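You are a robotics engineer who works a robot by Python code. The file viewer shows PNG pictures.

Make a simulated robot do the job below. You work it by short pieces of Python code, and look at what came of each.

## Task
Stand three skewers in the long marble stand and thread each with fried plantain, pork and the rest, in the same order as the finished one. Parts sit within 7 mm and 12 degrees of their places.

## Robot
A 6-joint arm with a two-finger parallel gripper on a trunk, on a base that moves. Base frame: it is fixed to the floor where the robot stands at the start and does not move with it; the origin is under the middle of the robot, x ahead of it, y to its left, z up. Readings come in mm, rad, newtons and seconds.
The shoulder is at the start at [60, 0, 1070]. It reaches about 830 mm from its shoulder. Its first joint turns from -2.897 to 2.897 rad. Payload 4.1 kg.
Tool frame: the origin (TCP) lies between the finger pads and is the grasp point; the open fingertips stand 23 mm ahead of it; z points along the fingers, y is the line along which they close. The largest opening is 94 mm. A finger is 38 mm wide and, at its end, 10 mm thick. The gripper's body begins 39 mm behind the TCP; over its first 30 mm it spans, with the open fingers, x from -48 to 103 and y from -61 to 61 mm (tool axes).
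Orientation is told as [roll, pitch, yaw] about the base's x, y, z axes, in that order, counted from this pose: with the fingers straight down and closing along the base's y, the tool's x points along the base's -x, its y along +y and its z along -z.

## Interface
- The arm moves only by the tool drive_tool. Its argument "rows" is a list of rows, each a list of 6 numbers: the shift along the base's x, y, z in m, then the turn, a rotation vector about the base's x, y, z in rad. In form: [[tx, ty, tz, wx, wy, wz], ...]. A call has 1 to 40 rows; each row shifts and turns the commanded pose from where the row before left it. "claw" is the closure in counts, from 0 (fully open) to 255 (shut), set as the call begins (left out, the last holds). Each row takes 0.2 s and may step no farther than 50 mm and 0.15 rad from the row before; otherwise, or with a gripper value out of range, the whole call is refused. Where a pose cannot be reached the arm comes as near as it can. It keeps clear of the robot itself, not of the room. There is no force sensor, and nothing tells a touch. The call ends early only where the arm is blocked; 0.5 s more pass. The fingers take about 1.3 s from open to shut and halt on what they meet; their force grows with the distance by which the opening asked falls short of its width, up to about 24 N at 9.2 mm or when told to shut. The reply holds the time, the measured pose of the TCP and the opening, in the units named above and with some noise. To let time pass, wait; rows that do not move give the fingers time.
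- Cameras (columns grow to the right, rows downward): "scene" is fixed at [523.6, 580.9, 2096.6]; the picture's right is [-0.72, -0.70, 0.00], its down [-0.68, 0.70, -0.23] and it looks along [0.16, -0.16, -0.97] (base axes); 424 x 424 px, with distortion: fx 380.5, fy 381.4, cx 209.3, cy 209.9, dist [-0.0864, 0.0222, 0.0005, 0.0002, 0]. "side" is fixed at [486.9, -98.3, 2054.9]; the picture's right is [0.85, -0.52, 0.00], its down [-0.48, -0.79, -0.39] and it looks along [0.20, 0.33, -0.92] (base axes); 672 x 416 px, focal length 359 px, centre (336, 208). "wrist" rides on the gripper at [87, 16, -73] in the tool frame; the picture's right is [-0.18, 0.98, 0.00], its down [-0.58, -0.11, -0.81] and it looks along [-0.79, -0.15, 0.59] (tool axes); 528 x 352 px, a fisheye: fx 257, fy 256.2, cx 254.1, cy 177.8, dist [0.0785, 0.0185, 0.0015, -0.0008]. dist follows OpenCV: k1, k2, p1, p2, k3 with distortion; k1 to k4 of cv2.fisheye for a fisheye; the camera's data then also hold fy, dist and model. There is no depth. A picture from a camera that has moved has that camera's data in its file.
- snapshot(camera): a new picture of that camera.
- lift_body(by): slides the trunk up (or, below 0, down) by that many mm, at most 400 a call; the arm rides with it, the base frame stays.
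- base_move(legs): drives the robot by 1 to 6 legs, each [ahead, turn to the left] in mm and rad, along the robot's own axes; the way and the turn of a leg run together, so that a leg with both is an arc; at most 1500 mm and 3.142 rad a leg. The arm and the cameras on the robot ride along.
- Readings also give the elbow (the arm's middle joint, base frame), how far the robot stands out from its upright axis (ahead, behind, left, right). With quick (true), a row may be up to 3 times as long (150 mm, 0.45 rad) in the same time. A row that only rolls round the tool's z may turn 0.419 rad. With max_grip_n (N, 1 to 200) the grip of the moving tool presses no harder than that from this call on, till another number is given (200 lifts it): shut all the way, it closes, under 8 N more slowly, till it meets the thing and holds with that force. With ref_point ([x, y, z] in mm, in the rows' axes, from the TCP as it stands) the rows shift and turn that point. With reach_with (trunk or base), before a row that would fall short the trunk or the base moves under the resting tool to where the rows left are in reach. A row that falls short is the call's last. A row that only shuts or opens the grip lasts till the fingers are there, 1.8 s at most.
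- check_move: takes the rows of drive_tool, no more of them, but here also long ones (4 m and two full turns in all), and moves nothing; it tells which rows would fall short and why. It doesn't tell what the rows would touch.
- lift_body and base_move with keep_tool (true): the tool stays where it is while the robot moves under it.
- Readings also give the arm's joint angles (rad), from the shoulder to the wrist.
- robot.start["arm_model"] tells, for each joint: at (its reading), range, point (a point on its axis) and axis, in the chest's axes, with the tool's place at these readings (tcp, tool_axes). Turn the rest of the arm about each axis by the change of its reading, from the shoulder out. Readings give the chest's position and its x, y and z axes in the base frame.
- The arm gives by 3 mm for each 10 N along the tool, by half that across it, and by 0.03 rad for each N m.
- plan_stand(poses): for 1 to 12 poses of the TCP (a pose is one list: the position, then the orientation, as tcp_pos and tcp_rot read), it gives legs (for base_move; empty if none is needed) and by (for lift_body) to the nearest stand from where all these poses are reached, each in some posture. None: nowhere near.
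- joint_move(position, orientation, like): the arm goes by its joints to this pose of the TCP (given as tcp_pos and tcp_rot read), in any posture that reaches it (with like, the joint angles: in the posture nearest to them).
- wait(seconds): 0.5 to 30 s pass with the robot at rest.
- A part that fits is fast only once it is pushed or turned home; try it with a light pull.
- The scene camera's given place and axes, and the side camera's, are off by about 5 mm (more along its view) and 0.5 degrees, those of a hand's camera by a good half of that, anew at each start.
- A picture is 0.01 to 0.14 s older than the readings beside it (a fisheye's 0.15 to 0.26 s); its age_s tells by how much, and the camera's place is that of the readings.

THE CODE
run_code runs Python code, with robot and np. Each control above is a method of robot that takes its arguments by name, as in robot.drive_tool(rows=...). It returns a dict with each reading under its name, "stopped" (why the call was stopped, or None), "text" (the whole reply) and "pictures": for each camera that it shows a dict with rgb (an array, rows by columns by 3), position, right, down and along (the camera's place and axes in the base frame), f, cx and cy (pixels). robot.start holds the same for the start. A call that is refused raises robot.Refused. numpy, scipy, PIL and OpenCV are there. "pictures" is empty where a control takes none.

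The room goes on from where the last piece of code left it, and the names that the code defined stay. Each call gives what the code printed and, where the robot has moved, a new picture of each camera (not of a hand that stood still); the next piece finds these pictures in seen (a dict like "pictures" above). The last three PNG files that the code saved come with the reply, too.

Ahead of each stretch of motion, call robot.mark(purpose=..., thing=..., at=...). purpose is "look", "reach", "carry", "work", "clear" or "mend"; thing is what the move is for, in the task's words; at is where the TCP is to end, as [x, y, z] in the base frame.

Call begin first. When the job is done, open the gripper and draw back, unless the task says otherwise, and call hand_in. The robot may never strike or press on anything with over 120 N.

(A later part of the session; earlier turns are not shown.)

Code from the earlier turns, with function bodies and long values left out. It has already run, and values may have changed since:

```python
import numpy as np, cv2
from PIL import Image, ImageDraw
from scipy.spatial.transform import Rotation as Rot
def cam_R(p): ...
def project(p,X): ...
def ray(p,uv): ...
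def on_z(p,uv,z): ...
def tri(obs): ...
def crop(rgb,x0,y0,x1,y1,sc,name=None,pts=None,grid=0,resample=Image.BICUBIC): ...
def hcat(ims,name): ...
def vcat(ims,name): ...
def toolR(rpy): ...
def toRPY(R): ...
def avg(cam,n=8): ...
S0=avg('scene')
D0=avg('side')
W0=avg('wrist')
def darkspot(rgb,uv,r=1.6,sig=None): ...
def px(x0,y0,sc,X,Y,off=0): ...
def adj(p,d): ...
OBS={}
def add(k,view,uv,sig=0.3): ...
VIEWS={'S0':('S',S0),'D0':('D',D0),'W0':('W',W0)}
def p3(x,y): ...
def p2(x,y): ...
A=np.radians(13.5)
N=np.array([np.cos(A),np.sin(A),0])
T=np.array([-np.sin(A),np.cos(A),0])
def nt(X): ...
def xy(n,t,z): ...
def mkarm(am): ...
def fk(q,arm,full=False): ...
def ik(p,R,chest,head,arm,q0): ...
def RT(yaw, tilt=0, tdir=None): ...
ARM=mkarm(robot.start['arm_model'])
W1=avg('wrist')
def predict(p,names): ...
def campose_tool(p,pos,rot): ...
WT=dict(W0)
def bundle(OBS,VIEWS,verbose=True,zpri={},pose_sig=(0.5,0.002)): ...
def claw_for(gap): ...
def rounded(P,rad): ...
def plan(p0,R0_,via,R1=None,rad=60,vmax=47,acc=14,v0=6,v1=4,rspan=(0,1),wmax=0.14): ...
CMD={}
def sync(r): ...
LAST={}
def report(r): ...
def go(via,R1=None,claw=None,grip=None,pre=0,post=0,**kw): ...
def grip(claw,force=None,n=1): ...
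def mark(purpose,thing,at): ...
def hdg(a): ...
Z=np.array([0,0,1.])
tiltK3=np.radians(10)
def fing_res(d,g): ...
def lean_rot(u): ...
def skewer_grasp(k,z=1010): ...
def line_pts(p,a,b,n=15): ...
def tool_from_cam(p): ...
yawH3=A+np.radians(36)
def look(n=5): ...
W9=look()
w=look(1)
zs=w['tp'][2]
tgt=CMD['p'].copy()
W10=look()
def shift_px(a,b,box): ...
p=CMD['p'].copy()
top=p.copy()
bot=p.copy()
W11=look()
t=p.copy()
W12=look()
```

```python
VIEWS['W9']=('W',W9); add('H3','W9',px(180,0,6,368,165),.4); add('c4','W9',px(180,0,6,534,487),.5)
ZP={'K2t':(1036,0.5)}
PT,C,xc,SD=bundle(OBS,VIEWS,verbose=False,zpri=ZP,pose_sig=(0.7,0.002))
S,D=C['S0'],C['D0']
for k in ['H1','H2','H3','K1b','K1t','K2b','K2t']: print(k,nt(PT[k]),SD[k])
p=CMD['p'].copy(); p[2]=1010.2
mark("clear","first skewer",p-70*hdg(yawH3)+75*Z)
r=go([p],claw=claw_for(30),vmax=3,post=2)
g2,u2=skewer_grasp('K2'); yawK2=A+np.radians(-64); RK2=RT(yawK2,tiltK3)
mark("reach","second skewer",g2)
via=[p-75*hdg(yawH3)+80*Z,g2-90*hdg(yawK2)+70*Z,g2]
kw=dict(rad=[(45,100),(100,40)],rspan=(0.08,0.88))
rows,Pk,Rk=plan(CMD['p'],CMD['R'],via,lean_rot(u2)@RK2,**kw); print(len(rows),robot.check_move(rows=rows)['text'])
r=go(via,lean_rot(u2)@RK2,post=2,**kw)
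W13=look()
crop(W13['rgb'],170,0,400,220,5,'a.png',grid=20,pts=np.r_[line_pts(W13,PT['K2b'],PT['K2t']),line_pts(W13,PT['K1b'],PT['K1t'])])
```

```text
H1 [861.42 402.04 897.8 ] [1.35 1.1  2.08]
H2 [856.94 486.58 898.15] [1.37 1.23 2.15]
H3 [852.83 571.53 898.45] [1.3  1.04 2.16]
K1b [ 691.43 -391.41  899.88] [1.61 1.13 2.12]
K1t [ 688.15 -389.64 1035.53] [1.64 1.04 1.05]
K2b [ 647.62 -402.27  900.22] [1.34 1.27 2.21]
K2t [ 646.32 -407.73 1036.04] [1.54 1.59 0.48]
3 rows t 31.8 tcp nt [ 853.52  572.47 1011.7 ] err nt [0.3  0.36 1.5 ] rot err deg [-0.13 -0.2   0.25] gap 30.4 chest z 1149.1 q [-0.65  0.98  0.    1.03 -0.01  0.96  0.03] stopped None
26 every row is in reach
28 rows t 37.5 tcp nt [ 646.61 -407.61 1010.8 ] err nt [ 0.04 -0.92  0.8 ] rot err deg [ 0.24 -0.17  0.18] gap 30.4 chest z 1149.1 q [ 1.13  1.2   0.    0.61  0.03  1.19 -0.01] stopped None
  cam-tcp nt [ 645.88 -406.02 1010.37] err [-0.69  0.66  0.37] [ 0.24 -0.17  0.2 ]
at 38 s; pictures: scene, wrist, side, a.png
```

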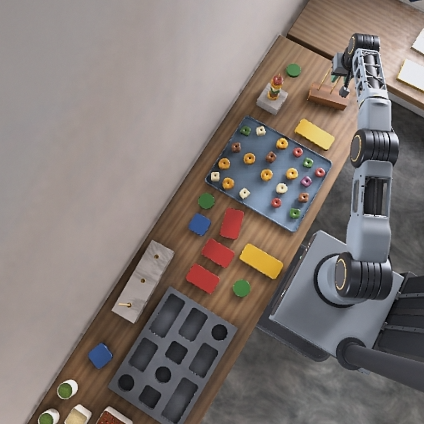

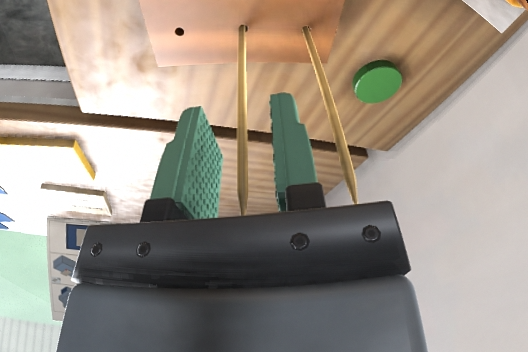

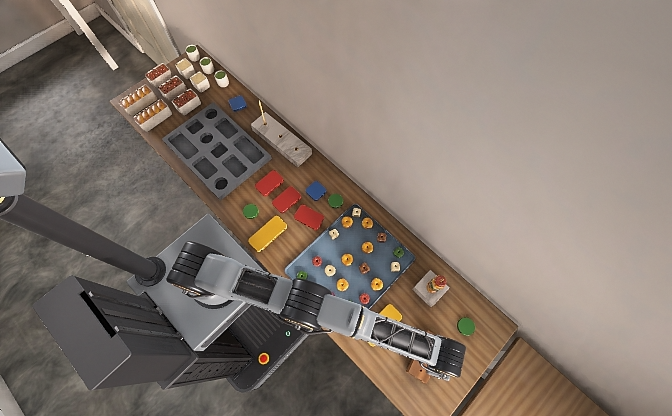

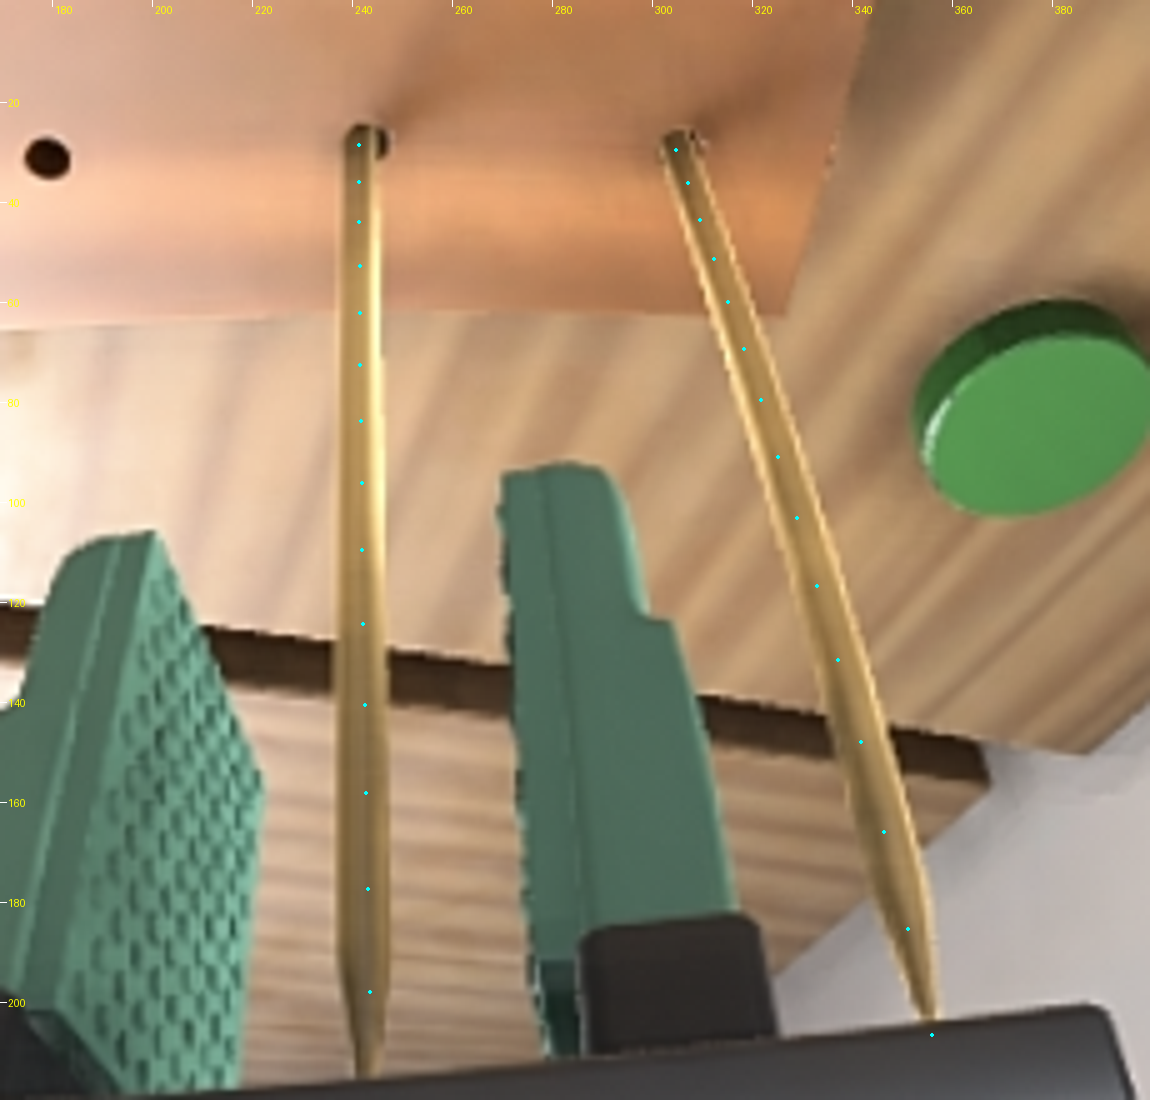

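```python
r=grip(255); assert 2<r['finger_gap']<7
yawH2=A+np.radians(30); RH2=RT(yawH2,tiltK3)
end=PT['H2'].copy(); end[2]=1010
hov=end+46*Z-14*hdg(yawH2)
mark("carry","second skewer to the marble stand",end)
via=[CMD['p']+u2*90,hov+30*Z-60*hdg(A+np.radians(70)),hov]
r=go(via,RH2,rad=[(35,120),50],rspan=(0.06,0.95),post=2)
W14=look(6)
crop(W14['rgb'],200,0,380,130,7,'a.png',grid=10,pts=np.r_[predict(W14,['H1','H2','H3','c4']),line_pts(W14,PT['H3'],PT['H3']+136.5*Z)])
```

```text
t 38.7 tcp nt [ 646.59 -407.71 1010.7 ] err nt [ 0.02 -1.02  0.7 ] rot err deg [ 0.19 -0.19  0.18] gap 4.5 chest z 1149.1 q [ 1.13  1.2   0.    0.61  0.03  1.19 -0.01] stopped None
26 rows t 44.3 tcp nt [ 846.3   481.13 1055.1 ] err nt [ 1.48  1.54 -0.9 ] rot err deg [ 0.34 -0.03 -0.02] gap 4.5 chest z 1149.1 q [-0.52  0.71  0.    1.37  0.    0.88  0.  ] stopped None
  cam-tcp nt [ 844.99  480.1  1055.02] err [ 0.17  0.51 -0.98] [ 0.27 -0.04  0.  ]
at 44 s; pictures: scene, wrist, side, a.png
```

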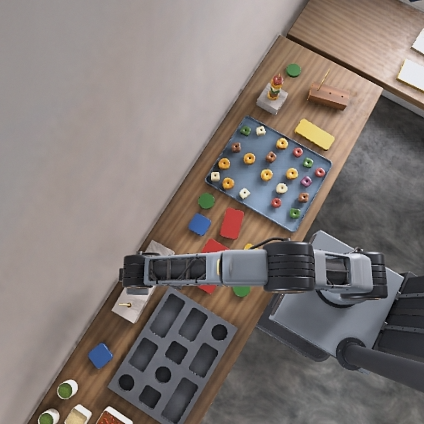

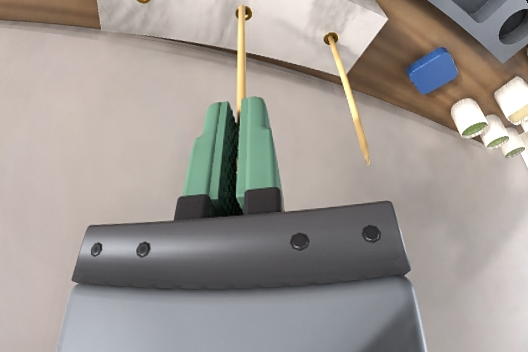

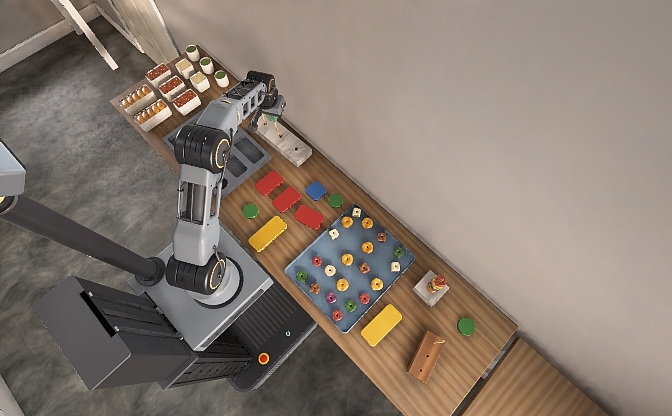

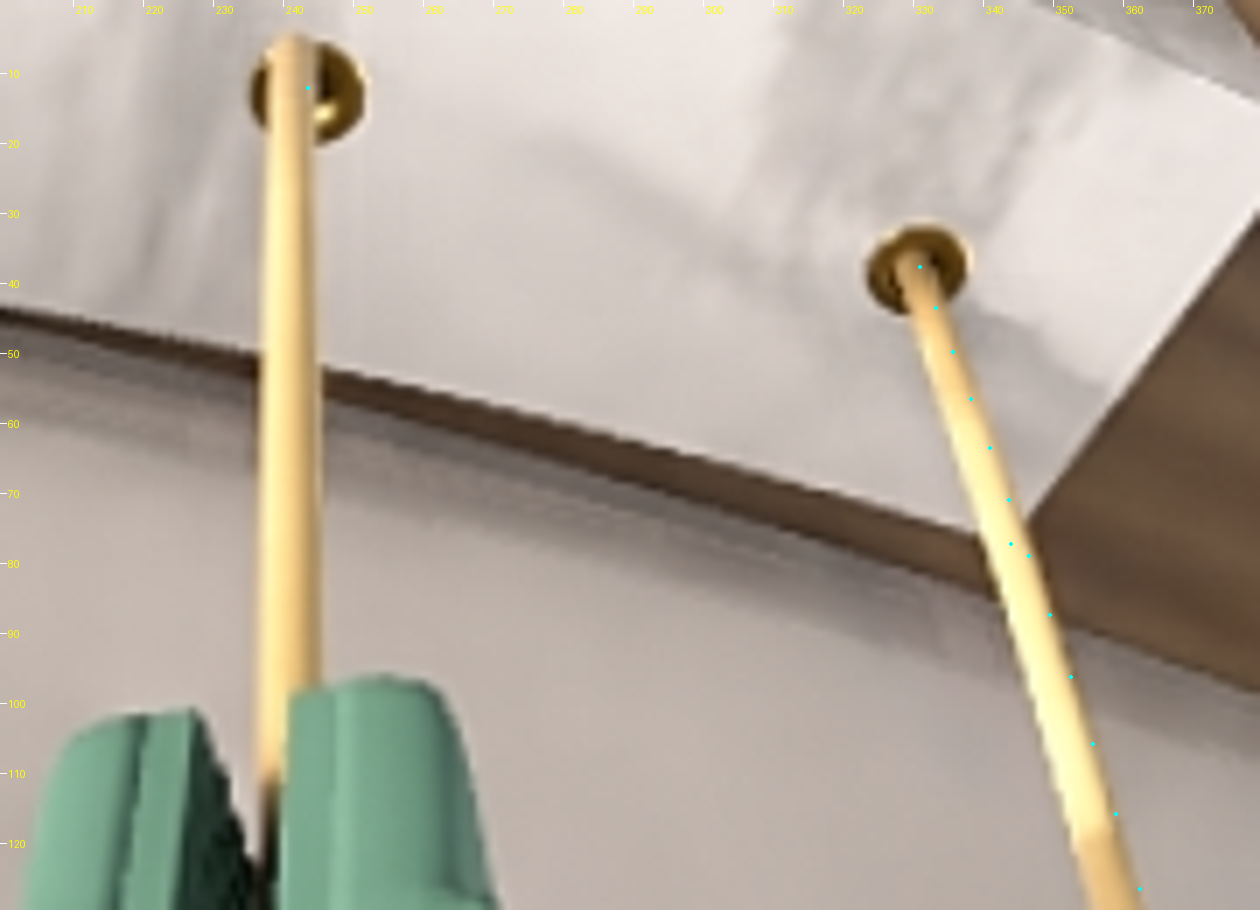

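```python
def wcam(w): return adj(w,xc[12:18])
cw=wcam(W14)
foot=on_z(cw,[px(200,0,7,293,56)],W14['tp'][2]-144.0)[0]; hole=on_z(cw,[px(200,0,7,308,93)],898.2)[0]
print(nt(foot),nt(hole),nt(PT['H2']))
d=hole-foot; d[2]=0; print(nt(d))
VIEWS['W14']=('W',W14); add('H2','W14',px(200,0,7,308,93),.4); add('H3','W14',px(200,0,7,918,270),.4)
p=CMD['p']+d; bot=p.copy(); bot[2]=1007
r=go([p-3*Z,bot],rad=7,vmax=9,acc=4,v0=4,v1=2,post=2)
W15=look()
crop(W15['rgb'],200,0,420,215,5,'a.png',grid=10,pts=np.r_[predict(W15,['H1','H2','H3','c4']),line_pts(W15,PT['H3'],PT['H3']+136.5*Z)])
```

```text
[847.08 481.52 911.02] [857.5 486.8 898.2] [856.94 486.58 898.15]
[10.42  5.28  0.  ]
10 rows t 46.3 tcp nt [ 857.91  484.92 1010.3 ] err nt [2.67 0.06 3.3 ] rot err deg [0.52 0.   0.18] gap 4.5 chest z 1149.2 q [-0.52  0.81  0.    1.34  0.01  0.81  0.  ] stopped None
  cam-tcp nt [ 855.08  484.12 1009.17] err [-0.15 -0.75  2.17] [0.45 0.01 0.14]
at 46 s; pictures: scene, wrist, side, a.png
```

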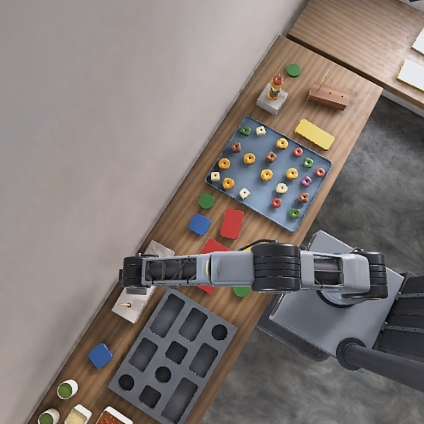

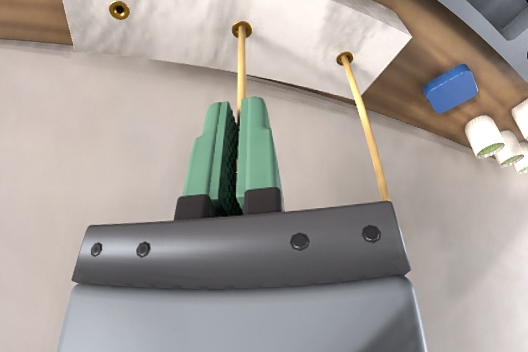

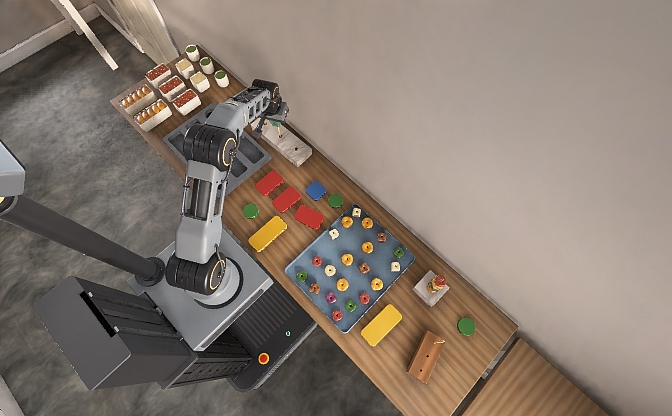

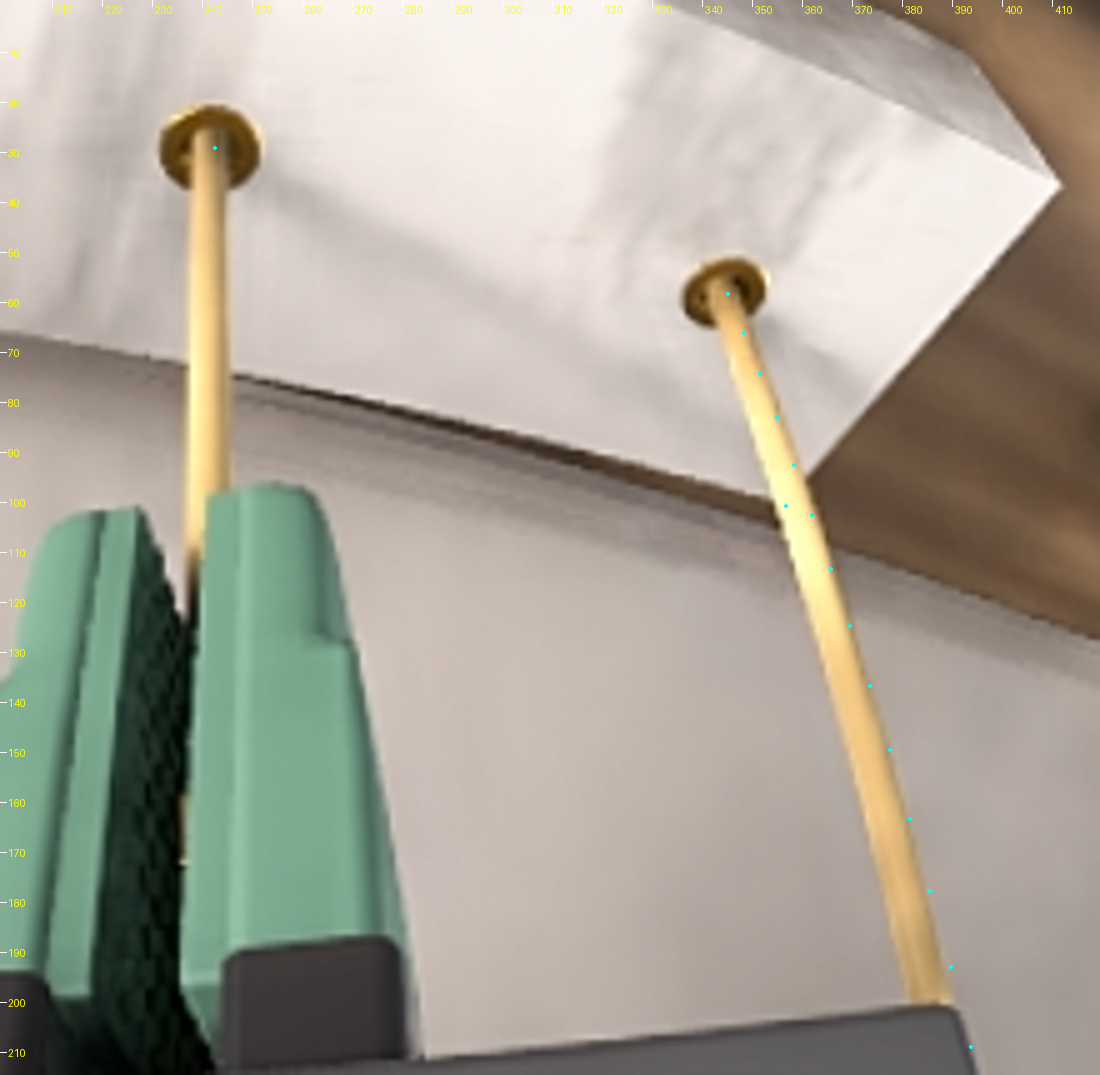

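```python
VIEWS['W15']=('W',W15); add('H2','W15',px(200,0,5,210,148),.4); add('H3','W15',px(200,0,5,725,292),.4); add('c3','W15',px(200,0,5,1064,186),.5)
p=CMD['p'].copy(); p[2]=1009.7
mark("clear","second skewer",p-70*hdg(yawH2)+75*Z)
r=go([p],claw=claw_for(30),vmax=3,post=1)
g1,u1=skewer_grasp('K1'); yawK1=A+np.radians(-60); RK1=RT(yawK1,tiltK3)
mark("reach","third skewer",g1)
via=[p-75*hdg(yawH2)+80*Z,g1-90*hdg(yawK1)+70*Z,g1]
kw=dict(rad=[(45,100),(100,40)],rspan=(0.08,0.88))
rows,Pk,Rk=plan(CMD['p'],CMD['R'],via,lean_rot(u1)@RK1,**kw); ck=robot.check_move(rows=rows)['text']; print(len(rows),ck); assert ck.startswith('every')
print('least distance to the model skewer',np.linalg.norm((Pk-PT['Mtip'])[:,:2],axis=1).min())
r=go(via,lean_rot(u1)@RK1,post=2,**kw)
W16=look()
hcat([crop(W16['rgb'],170,0,320,220,4,grid=20,pts=line_pts(W16,PT['K1b'],PT['K1t'])),crop(W15['rgb'],60,0,160,60,6,grid=10,pts=predict(W15,['H1','c1']))],'a.png')
```

```text
2 rows t 47.3 tcp nt [ 857.83  485.04 1010.  ] err nt [2.6  0.18 0.3 ] rot err deg [ 0.11 -0.3  -0.02] gap 30.3 chest z 1149.1 q [-0.52  0.81  0.    1.34 -0.    0.81  0.01] stopped None
24 every row is in reach
least distance to the model skewer 164.41188722253855
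26 rows t 52.6 tcp nt [ 689.91 -390.45 1008.7 ] err nt [ 1.15 -0.47 -1.3 ] rot err deg [-0.13  0.1   0.16] gap 30.3 chest z 1149.1 q [ 1.05  1.17  0.    0.67  0.01  1.1  -0.  ] stopped None
  cam-tcp nt [ 689.18 -391.39 1009.5 ] err [ 0.42 -1.41 -0.5 ] [-0.14  0.17  0.16]
at 53 s; pictures: scene, wrist, side, a.png
```

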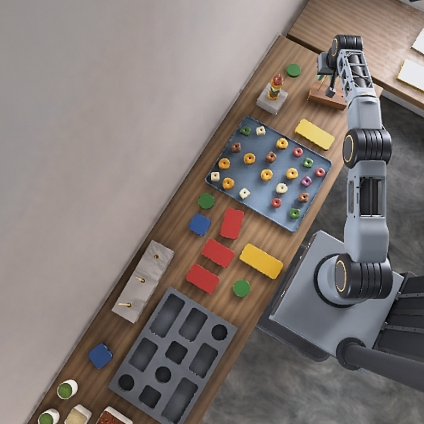

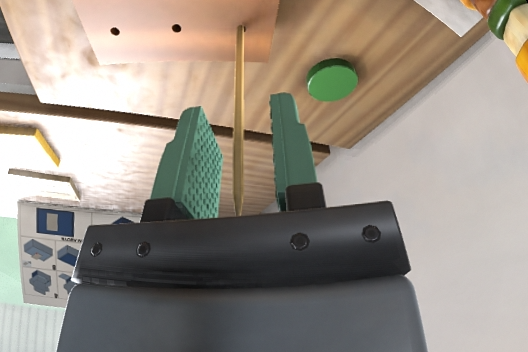

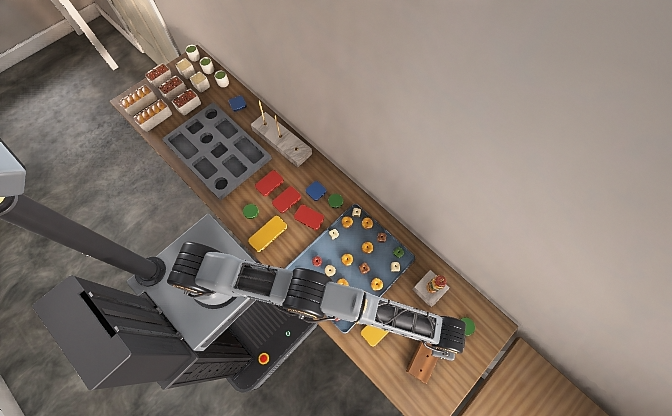

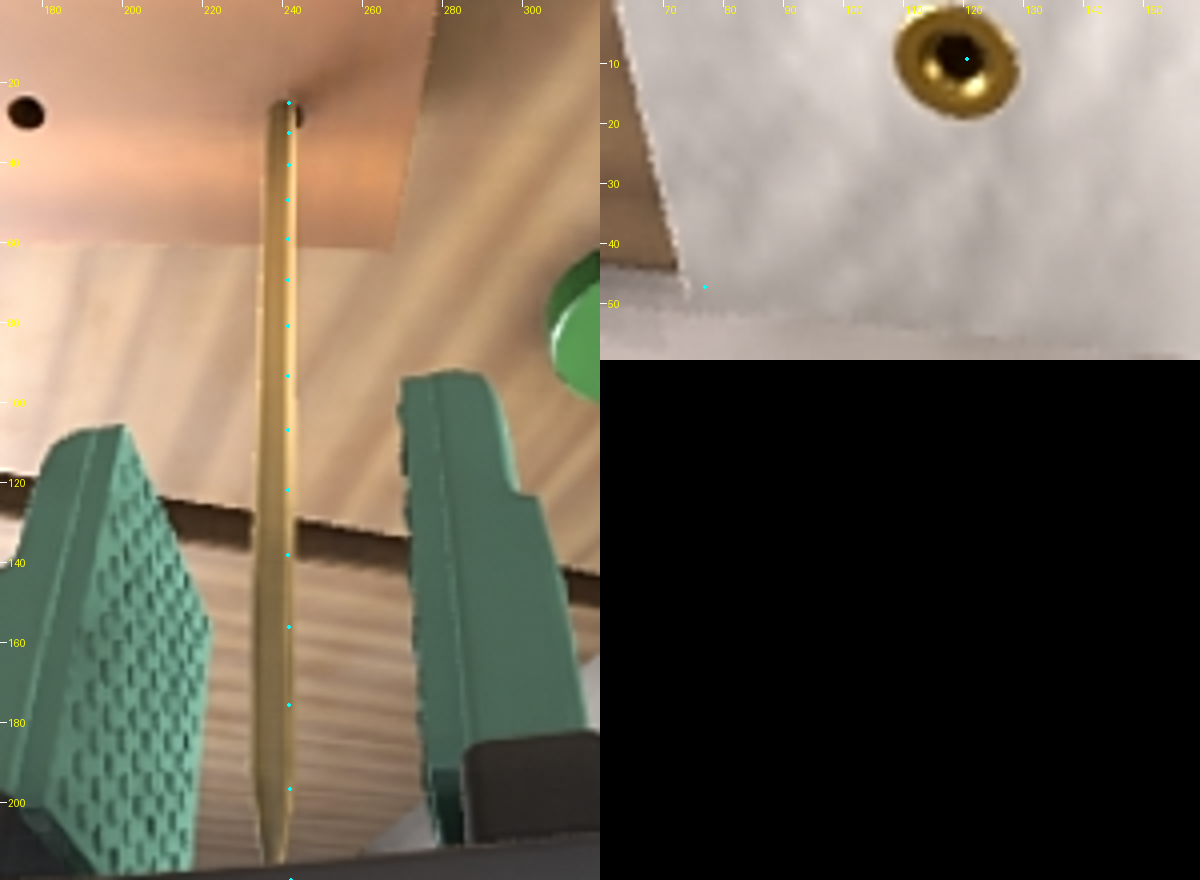

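```python
add('H1','W15',px(60,0,6,957,62,600),.4)
r=grip(255); assert 2<r['finger_gap']<7
yawH1=A+np.radians(22); RH1=RT(yawH1,tiltK3)
end=PT['H1'].copy(); end[2]=1010
hov=end+46*Z-14*hdg(yawH1)
mark("carry","third skewer to the marble stand",end)
via=[CMD['p']+u1*90,xy(725,-100,1095),hov+30*Z-60*hdg(A+np.radians(65)),hov]
r=go(via,RH1,rad=[(35,120),100,50],rspan=(0.06,0.95),post=2)
W17=look(6)
crop(W17['rgb'],200,0,470,200,5,'a.png',grid=10,pts=np.r_[predict(W17,['H1','H2','H3','c4']),line_pts(W17,PT['H3'],PT['H3']+136.5*Z),line_pts(W17,PT['H2'],PT['H2']+136.5*Z)])
crop(W17['rgb'],220,0,270,30,16,'b.png',grid=10)
```

```text
t 53.6 tcp nt [ 689.87 -390.64 1008.6 ] err nt [ 1.11 -0.66 -1.4 ] rot err deg [-0.13  0.1   0.16] gap 3.9 chest z 1149.1 q [ 1.05  1.17  0.    0.68  0.01  1.1  -0.  ] stopped None
24 rows t 58.5 tcp nt [ 848.57  397.18 1056.2 ] err nt [0.13 0.39 0.2 ] rot err deg [ 0.02 -0.21 -0.16] gap 4.3 chest z 1149.1 q [-0.39  0.6   0.    1.56 -0.01  0.81  0.02] stopped None
  cam-tcp nt [ 847.12  396.44 1056.14] err [-1.32 -0.35  0.14] [-0.08 -0.22 -0.12]
at 59 s; pictures: scene, wrist, side, a.png, b.png
```

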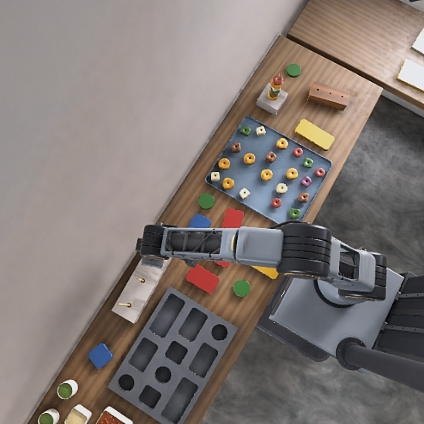

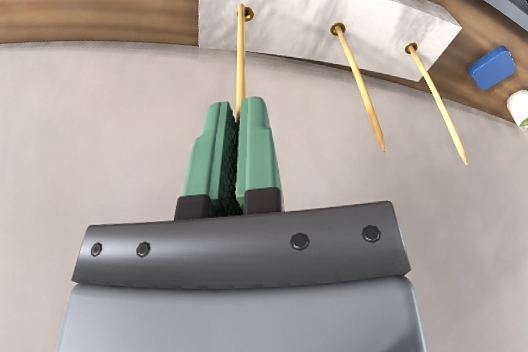

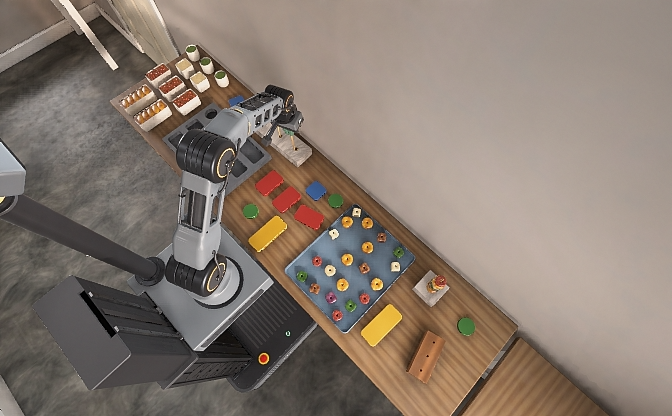

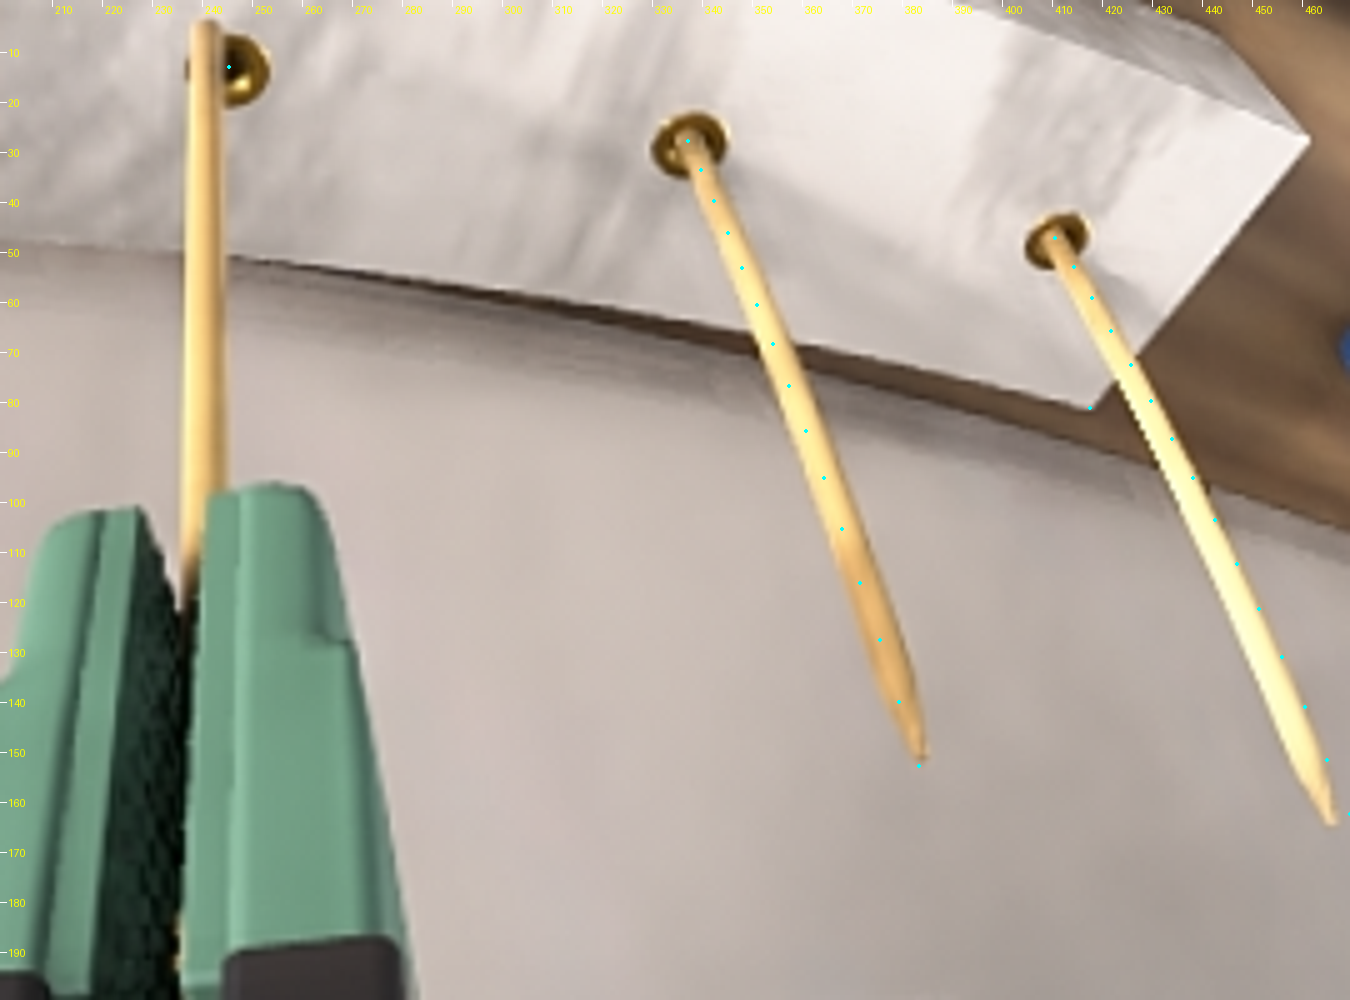

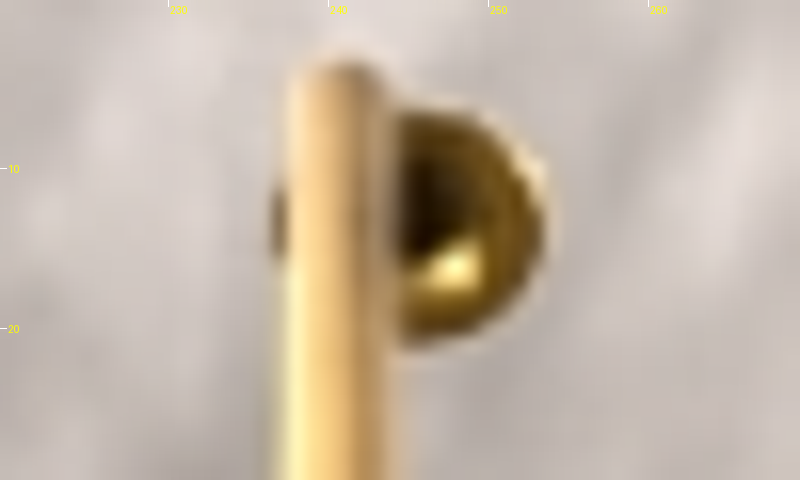

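```python
cw=wcam(W17)
foot=on_z(cw,[px(220,0,16,340,108)],W17['tp'][2]-143.5)[0]; hole=on_z(cw,[px(220,0,16,409,226)],898.0)[0]
print(nt(foot),nt(hole),nt(PT['H1']))
d=hole-foot; d[2]=0; print(nt(d))
VIEWS['W17']=('W',W17); add('H1','W17',px(220,0,16,409,226),.4); add('H2','W17',px(200,0,5,689,145),.4); add('H3','W17',px(200,0,5,1057,240),.4)
add('c3','W17',px(200,0,5,1311,140),.5); add('c4','W17',px(200,0,5,1093,410),.5)
add('T2','W17',px(200,0,5,921,762),.5); add('T3','W17',px(200,0,5,1331,825),.5)
p=CMD['p']+d; bot=p.copy(); bot[2]=1006.5
r=go([p-3*Z,bot],rad=7,vmax=9,acc=4,v0=4,v1=2,post=2)
W18=look()
hcat([crop(W18['rgb'],200,0,500,215,3,grid=20,pts=predict(W18,['H1','H2','H3','c4'])),crop(W14['rgb'],345,135,390,180,10,grid=10)],'a.png')
```

```text
[848.49 396.03 912.64] [862.1  401.98 898.  ] [861.42 402.04 897.8 ]
[13.61  5.95  0.  ]
10 rows t 60.6 tcp nt [ 862.92  402.58 1009.5 ] err nt [ 0.88 -0.16  3.  ] rot err deg [-0.06 -0.3  -0.24] gap 4.2 chest z 1149.2 q [-0.39  0.72  0.    1.5  -0.01  0.74  0.02] stopped None
  cam-tcp nt [ 862.62  402.25 1009.13] err [ 0.58 -0.49  2.63] [-0.05 -0.26 -0.23]
at 61 s; pictures: scene, wrist, side, a.png
```

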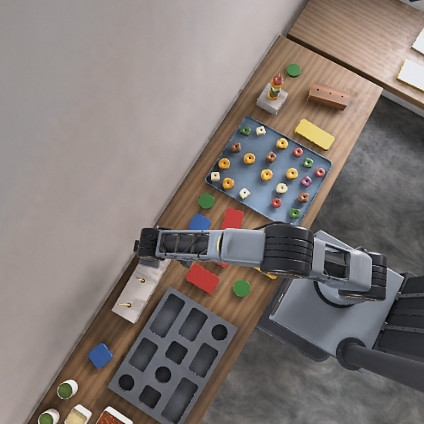

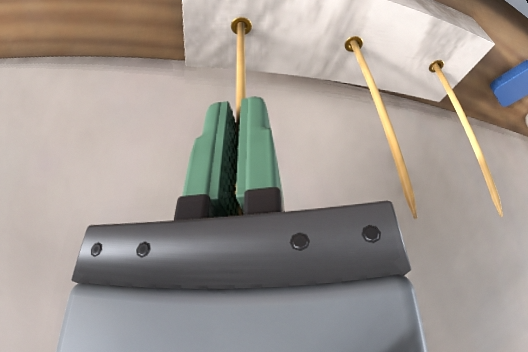

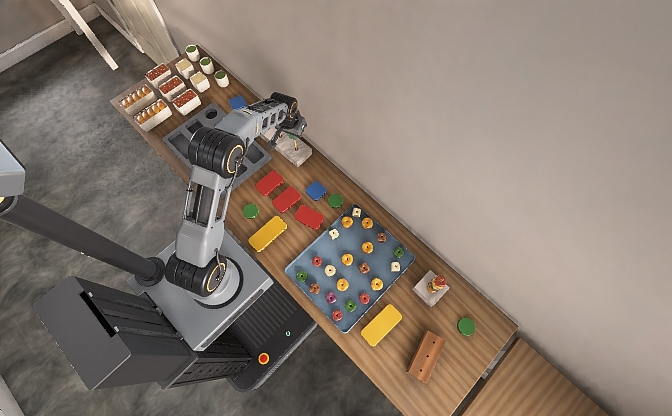

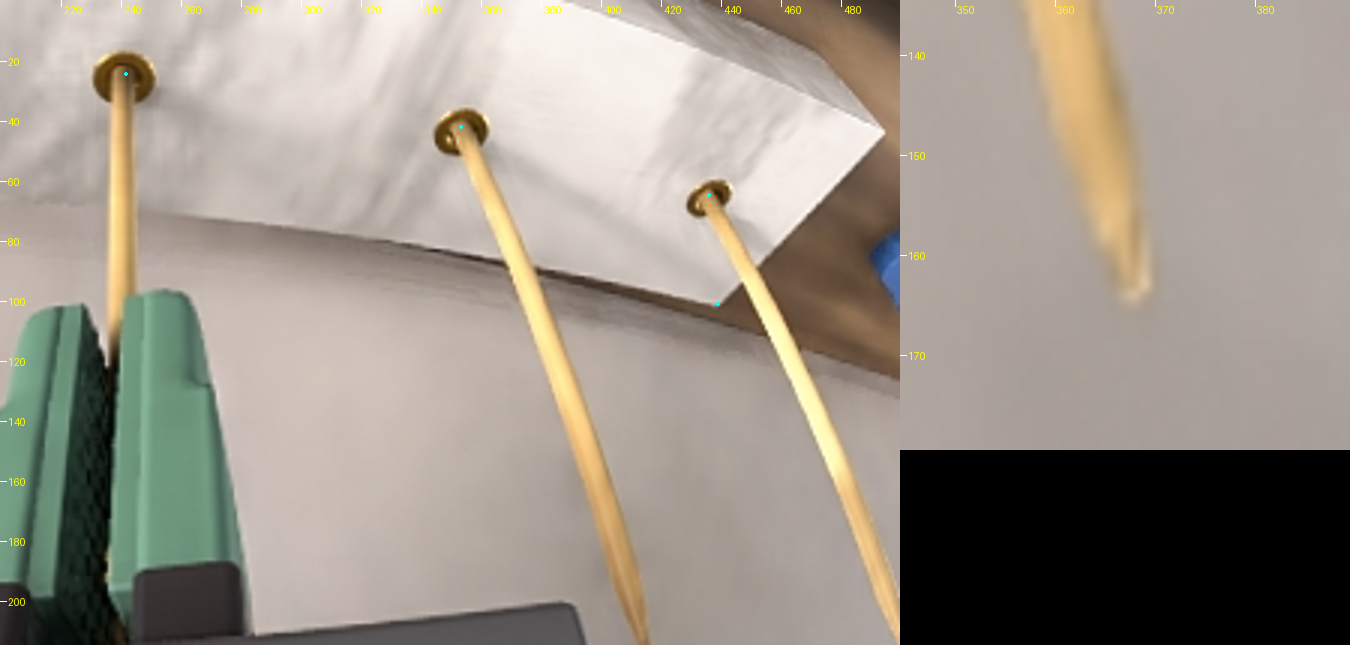

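```python
VIEWS['W18']=('W',W18)
for k,a in zip(['H1','H2','H3','c3','c4'],[(124,77),(461,132),(709,198),(886,131),(719,306)]): add(k,'W18',px(200,0,3,*a),.5)
add('T3','W14',px(345,135,10,1135,298,900),.4)
crop(W18['rgb'],395,195,515,230,10,'c.png',grid=10)
cw=wcam(W18)
print('table back edge',nt(on_z(cw,[(0,58.3),(100,59),(183,64),(480,112),(527,131)],858)))
S2=avg('scene',3); D2=avg('side',3)
Rc=np.array(LAST['r']['chest axes']).T; ch=np.array(LAST['r']['chest position'])
q=np.array(LAST['r']['joint angles'])[[0,1,3,4,5,6]]; tp,tR,J=fk(q,ARM,True); Jw=(Rc@J.T).T+ch; print(nt(Jw),nt(Rc@tp+ch))
wc=Jw[4]; h=hdg(yawH1); l=hdg(yawH1+np.pi/2)
ring=np.array([wc+45*(np.cos(a)*h+np.sin(a)*Z)+s*l for s in (-45,45) for a in np.linspace(0,2*np.pi,24)])
pp,RR=W18['tp'],W18['tR']
box=np.array([pp+RR@np.array([x,y,z]) for x in (-48,103) for y in (-61,61) for z in (-39,-69)])
hcat([crop(S2['rgb'],120,210,200,290,9,grid=10,pts=project(S,np.r_[ring,box])),crop(D2['rgb'],245,80,325,160,9,grid=10,pts=project(D,np.r_[ring,box]))],'a.png')
ct=adj(WT,xc[12:18])
print('palm edge',on_z(ct,[(87,225),(391,202),(240,214)],-39))
def rectify(cam,rgb,c,z,half=28,res=0.2):
    n=int(2*half/res); g=(np.arange(n)+.5)*res-half
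    # picture: up = +n, right = -t (as seen from the robot)
    Xs=c[None,None,:]+(-g)[:,None,None]*N+(-g)[None,:,None]*T; Xs[...,2]=z
    uv=project(cam,Xs.reshape(-1,3)).reshape(n,n,2).astype(np.float32)
    return cv2.remap(np.clip(rgb,0,255).astype(np.uint8),uv[...,0],uv[...,1],cv2.INTER_CUBIC)
rowsI=[]
for v,src_ in (('W1',W1),('W0',W0),('D0',D0),('S0',S0)):
    rowsI.append(hcat([Image.fromarray(rectify(C[v],src_['rgb'],PT[k],PT[k][2],26,0.35)) for k in ['P1','P2','P3','G1','G2','G3','W1','W2','W3']],None))
_=vcat(rowsI,'b.png')
```

```text
table back edge [[931.43 151.51 858.  ]
 [934.88 271.03 858.  ]
 [936.18 355.84 858.  ]
 [917.53 759.02 858.  ]
 [920.66 925.49 858.  ]]
[[ 351.16  188.82  988.42]
 [ 351.11  188.82 1149.32]
 [ 566.62  279.16 1359.44]
 [ 665.74  320.73 1322.51]
 [ 833.34  390.97 1182.98]
 [ 844.98  395.35 1114.1 ]] [ 862.84  402.11 1008.81]
palm edge [[ 24.35 -48.32 -39.  ]
 [ 23.1   47.96 -39.  ]
 [ 25.22   6.38 -39.  ]]
at 61 s; pictures: c.png, a.png, b.png
```

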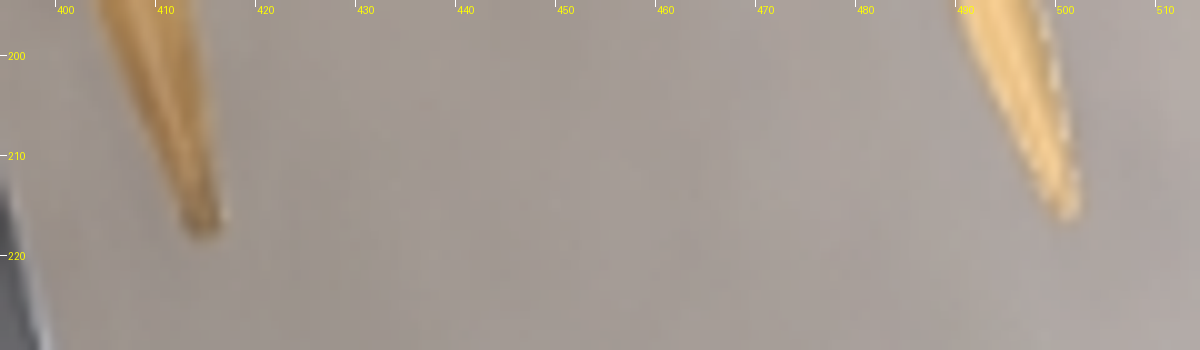

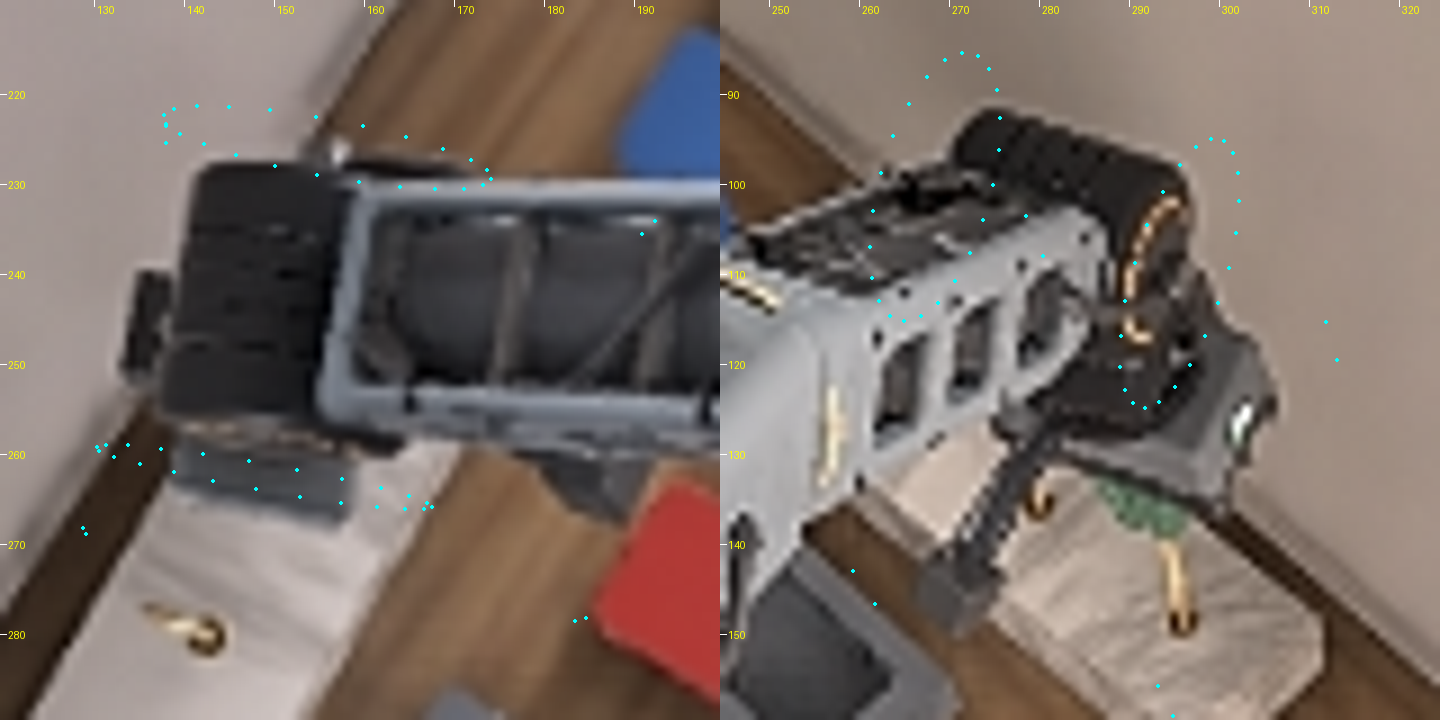

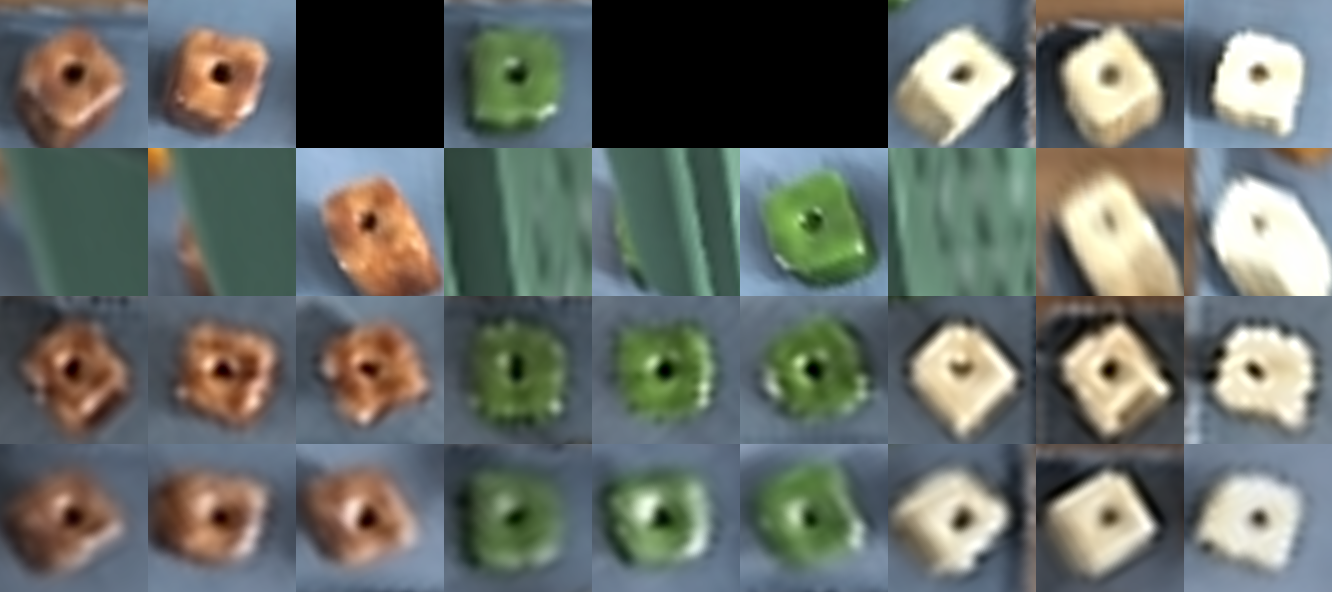

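```python
add('T2','W18',px(395,195,10,202,236),.4); add('T3','W18',px(395,195,10,1066,217),.4)
PT,C,xc,SD=bundle(OBS,VIEWS,verbose=True,zpri=ZP,pose_sig=(0.8,0.0015))
S,D=C['S0'],C['D0']
for k in PT: print(k,nt(PT[k]),SD[k])
def rect2(cam,rgb,n0,n1,t0,t1,z,res):
    ns=np.arange(n1,n0,-res)-res/2; ts=np.arange(t1,t0,-res)-res/2
    Xs=ns[:,None,None]*N+ts[None,:,None]*T+z*Z
    uv=project(cam,Xs.reshape(-1,3)).reshape(len(ns),len(ts),2).astype(np.float32)
    im=Image.fromarray(cv2.remap(np.clip(rgb,0,255).astype(np.uint8),uv[...,0],uv[...,1],cv2.INTER_CUBIC)); d=ImageDraw.Draw(im)
    for n in range(int(np.ceil(n0/20)*20),int(n1),20): y=(n1-n)/res; d.line([0,y,8,y],fill='white'); d.text((10,y-5),str(n),fill='yellow')
    for t in range(int(np.ceil(t0/20)*20),int(t1),20): x=(t1-t)/res; d.line([x,0,x,8],fill='white'); d.text((x-8,10),str(t),fill='yellow')
    return im
hcat([rect2(C[v],VIEWS[v][1]['rgb'],500,900,-200,120,872,0.45) for v in ('W1','W0')],'a.png')
hcat([rect2(C[v],VIEWS[v][1]['rgb'],500,900,-200,120,872,0.45) for v in ('S0','D0')],'b.png')
```

```text
S [-0.23 -2.12  3.15] [-0.8  -0.07  0.41] +- [3.28 3.37 1.76] [0.15 0.15 0.07]
D [ 1.07 -0.24 -1.45] [ 0.21 -0.31 -0.2 ] +- [3.18 3.03 1.65] [0.14 0.15 0.09]
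W [ 5.69 -0.5   1.42] [ 0.08 -0.14  0.09] +- [0.19 0.59 0.72] [0.11 0.08 0.06]
fingers [-0.31  0.24  1.42 -1.13] 2.21 cam in tool [ 85.51  21.44 -72.15]
S0 35 rms 0.19 worst K2t [ 0.3  -1.01] 
D0 35 rms 0.23 worst tbr [ 0.31 -0.87] 
W0 17 rms 0.22 worst K1b [0.4  0.91] [-0.06 -0.05  0.07] [ 0.   -0.06  0.06]
W1 24 rms 0.16 worst K3b [-0.43 -0.31] [ 0.2   0.4  -1.04] [ 0.01  0.01 -0.06]
W2 13 rms 0.11 worst Mtip [-0.02 -0.26] [ 0.06 -0.08  0.41] [ 0.02  0.01 -0.  ]
W3 7 rms 0.09 worst tbr [-0.14 -0.15] [ 0.83 -0.3   0.17] [-0.07  0.05  0.13]
W6 2 rms 0.16 worst c4 [0.25 0.12] [-0.06 -0.3  -1.27] [-0.02 -0.03  0.01]
W5 4 rms 0.24 worst K3b [ 0.42 -0.31] [-0.11 -0.36  0.07] [-0.02  0.    0.  ]
W8 2 rms 0.11 worst H3 [0.07 0.18] [0.21 0.15 0.21] [ 0.01 -0.01 -0.  ]
W9 2 rms 0.07 worst H3 [-0.1   0.05] [-0.83  0.11  0.09] [0.   0.03 0.02]
W14 3 rms 0.1 worst H3 [ 0.18 -0.11] [-0.13  0.08 -0.29] [-0.01 -0.   -0.01]
W15 4 rms 0.12 worst H3 [0.05 0.19] [0.45 0.24 0.18] [ 0.02 -0.   -0.02]
W17 7 rms 0.1 worst c4 [-0.2  -0.04] [-0.2  -0.22  0.07] [-0.02  0.01  0.  ]
W18 7 rms 0.14 worst H2 [-0.1  -0.27] [ 0.12 -0.53 -0.11] [0.   0.   0.03]
G1 [ 838.43 -131.22  873.87] [1.31 0.77 1.99]
W1 [ 791.84 -156.06  881.69] [1.24 0.82 2.  ]
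P1 [833.61 -55.42 887.08] [1.25 0.65 1.99]
O1 [ 704.22 -151.19  882.42] [1.06 0.85 2.05]
R1 [ 642.92 -154.32  877.41] [1.01 0.89 2.21]
P2 [712.59 -85.63 889.02] [1.04 0.71 2.16]
O2 [774.29 -45.02 881.24] [1.03 0.59 1.56]
O3 [838.25  16.05 881.8 ] [1.11 0.59 1.62]
G2 [ 594.7  -138.43  875.41] [1.03 0.92 2.61]
R2 [ 543.24 -128.04  878.49] [0.93 0.7  1.62]
O4 [623.24 -72.76 881.65] [0.96 0.7  1.55]
O5 [696.36 -24.58 880.46] [0.93 0.6  1.53]
W2 [842.44  70.24 882.69] [1.1  0.61 1.65]
O6 [792.34  69.64 881.27] [1.02 0.59 1.65]
X1 [567.58 -75.03 876.2 ] [0.91 0.71 1.59]
X2 [629.08  -9.52 878.28] [0.92 0.71 1.55]
W3 [728.71  72.01 882.9 ] [0.94 0.61 1.61]
P3 [551.37 -17.56 887.49] [0.84 0.71 1.54]
R3 [621.03  43.41 877.49] [0.89 0.72 1.55]
G3 [550.22  43.19 875.18] [0.82 0.74 1.56]
H1 [861.45 401.75 898.77] [0.87 0.54 1.24]
H2 [857.05 486.49 898.88] [0.88 0.69 1.38]
H3 [852.79 571.35 898.97] [0.83 0.86 1.36]
c1 [903.08 363.22 894.32] [2.14 1.95 5.66]
c3 [810.95 609.57 898.78] [0.77 1.81 1.89]
c4 [890.2  612.91 899.53] [1.02 1.19 1.53]
K1b [ 691.52 -391.37  899.95] [1.6  1.04 2.1 ]
K2b [ 647.71 -402.22  900.28] [1.33 1.19 2.19]
K3b [ 604.64 -413.2   899.99] [1.08 1.34 2.14]
K1t [ 688.21 -389.57 1035.58] [1.63 1.   1.07]
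K2t [ 646.41 -407.74 1036.04] [1.55 1.58 0.48]
K3t [ 602.8  -417.76 1035.8 ] [1.27 1.57 1.23]
Mtip [ 817.76 -284.   1034.39] [2.13 1.83 2.38]
Mred [ 816.5  -284.31 1005.67] [2.28 1.87 2.81]
tbr [ 927.08 -560.6   856.59] [2.69 2.11 2.64]
T2 [ 854.6   484.52 1035.45] [1.23 1.72 1.12]
T3 [ 855.59  569.62 1035.32] [0.94 1.71 1.07]
at 61 s; pictures: a.png, b.png
```

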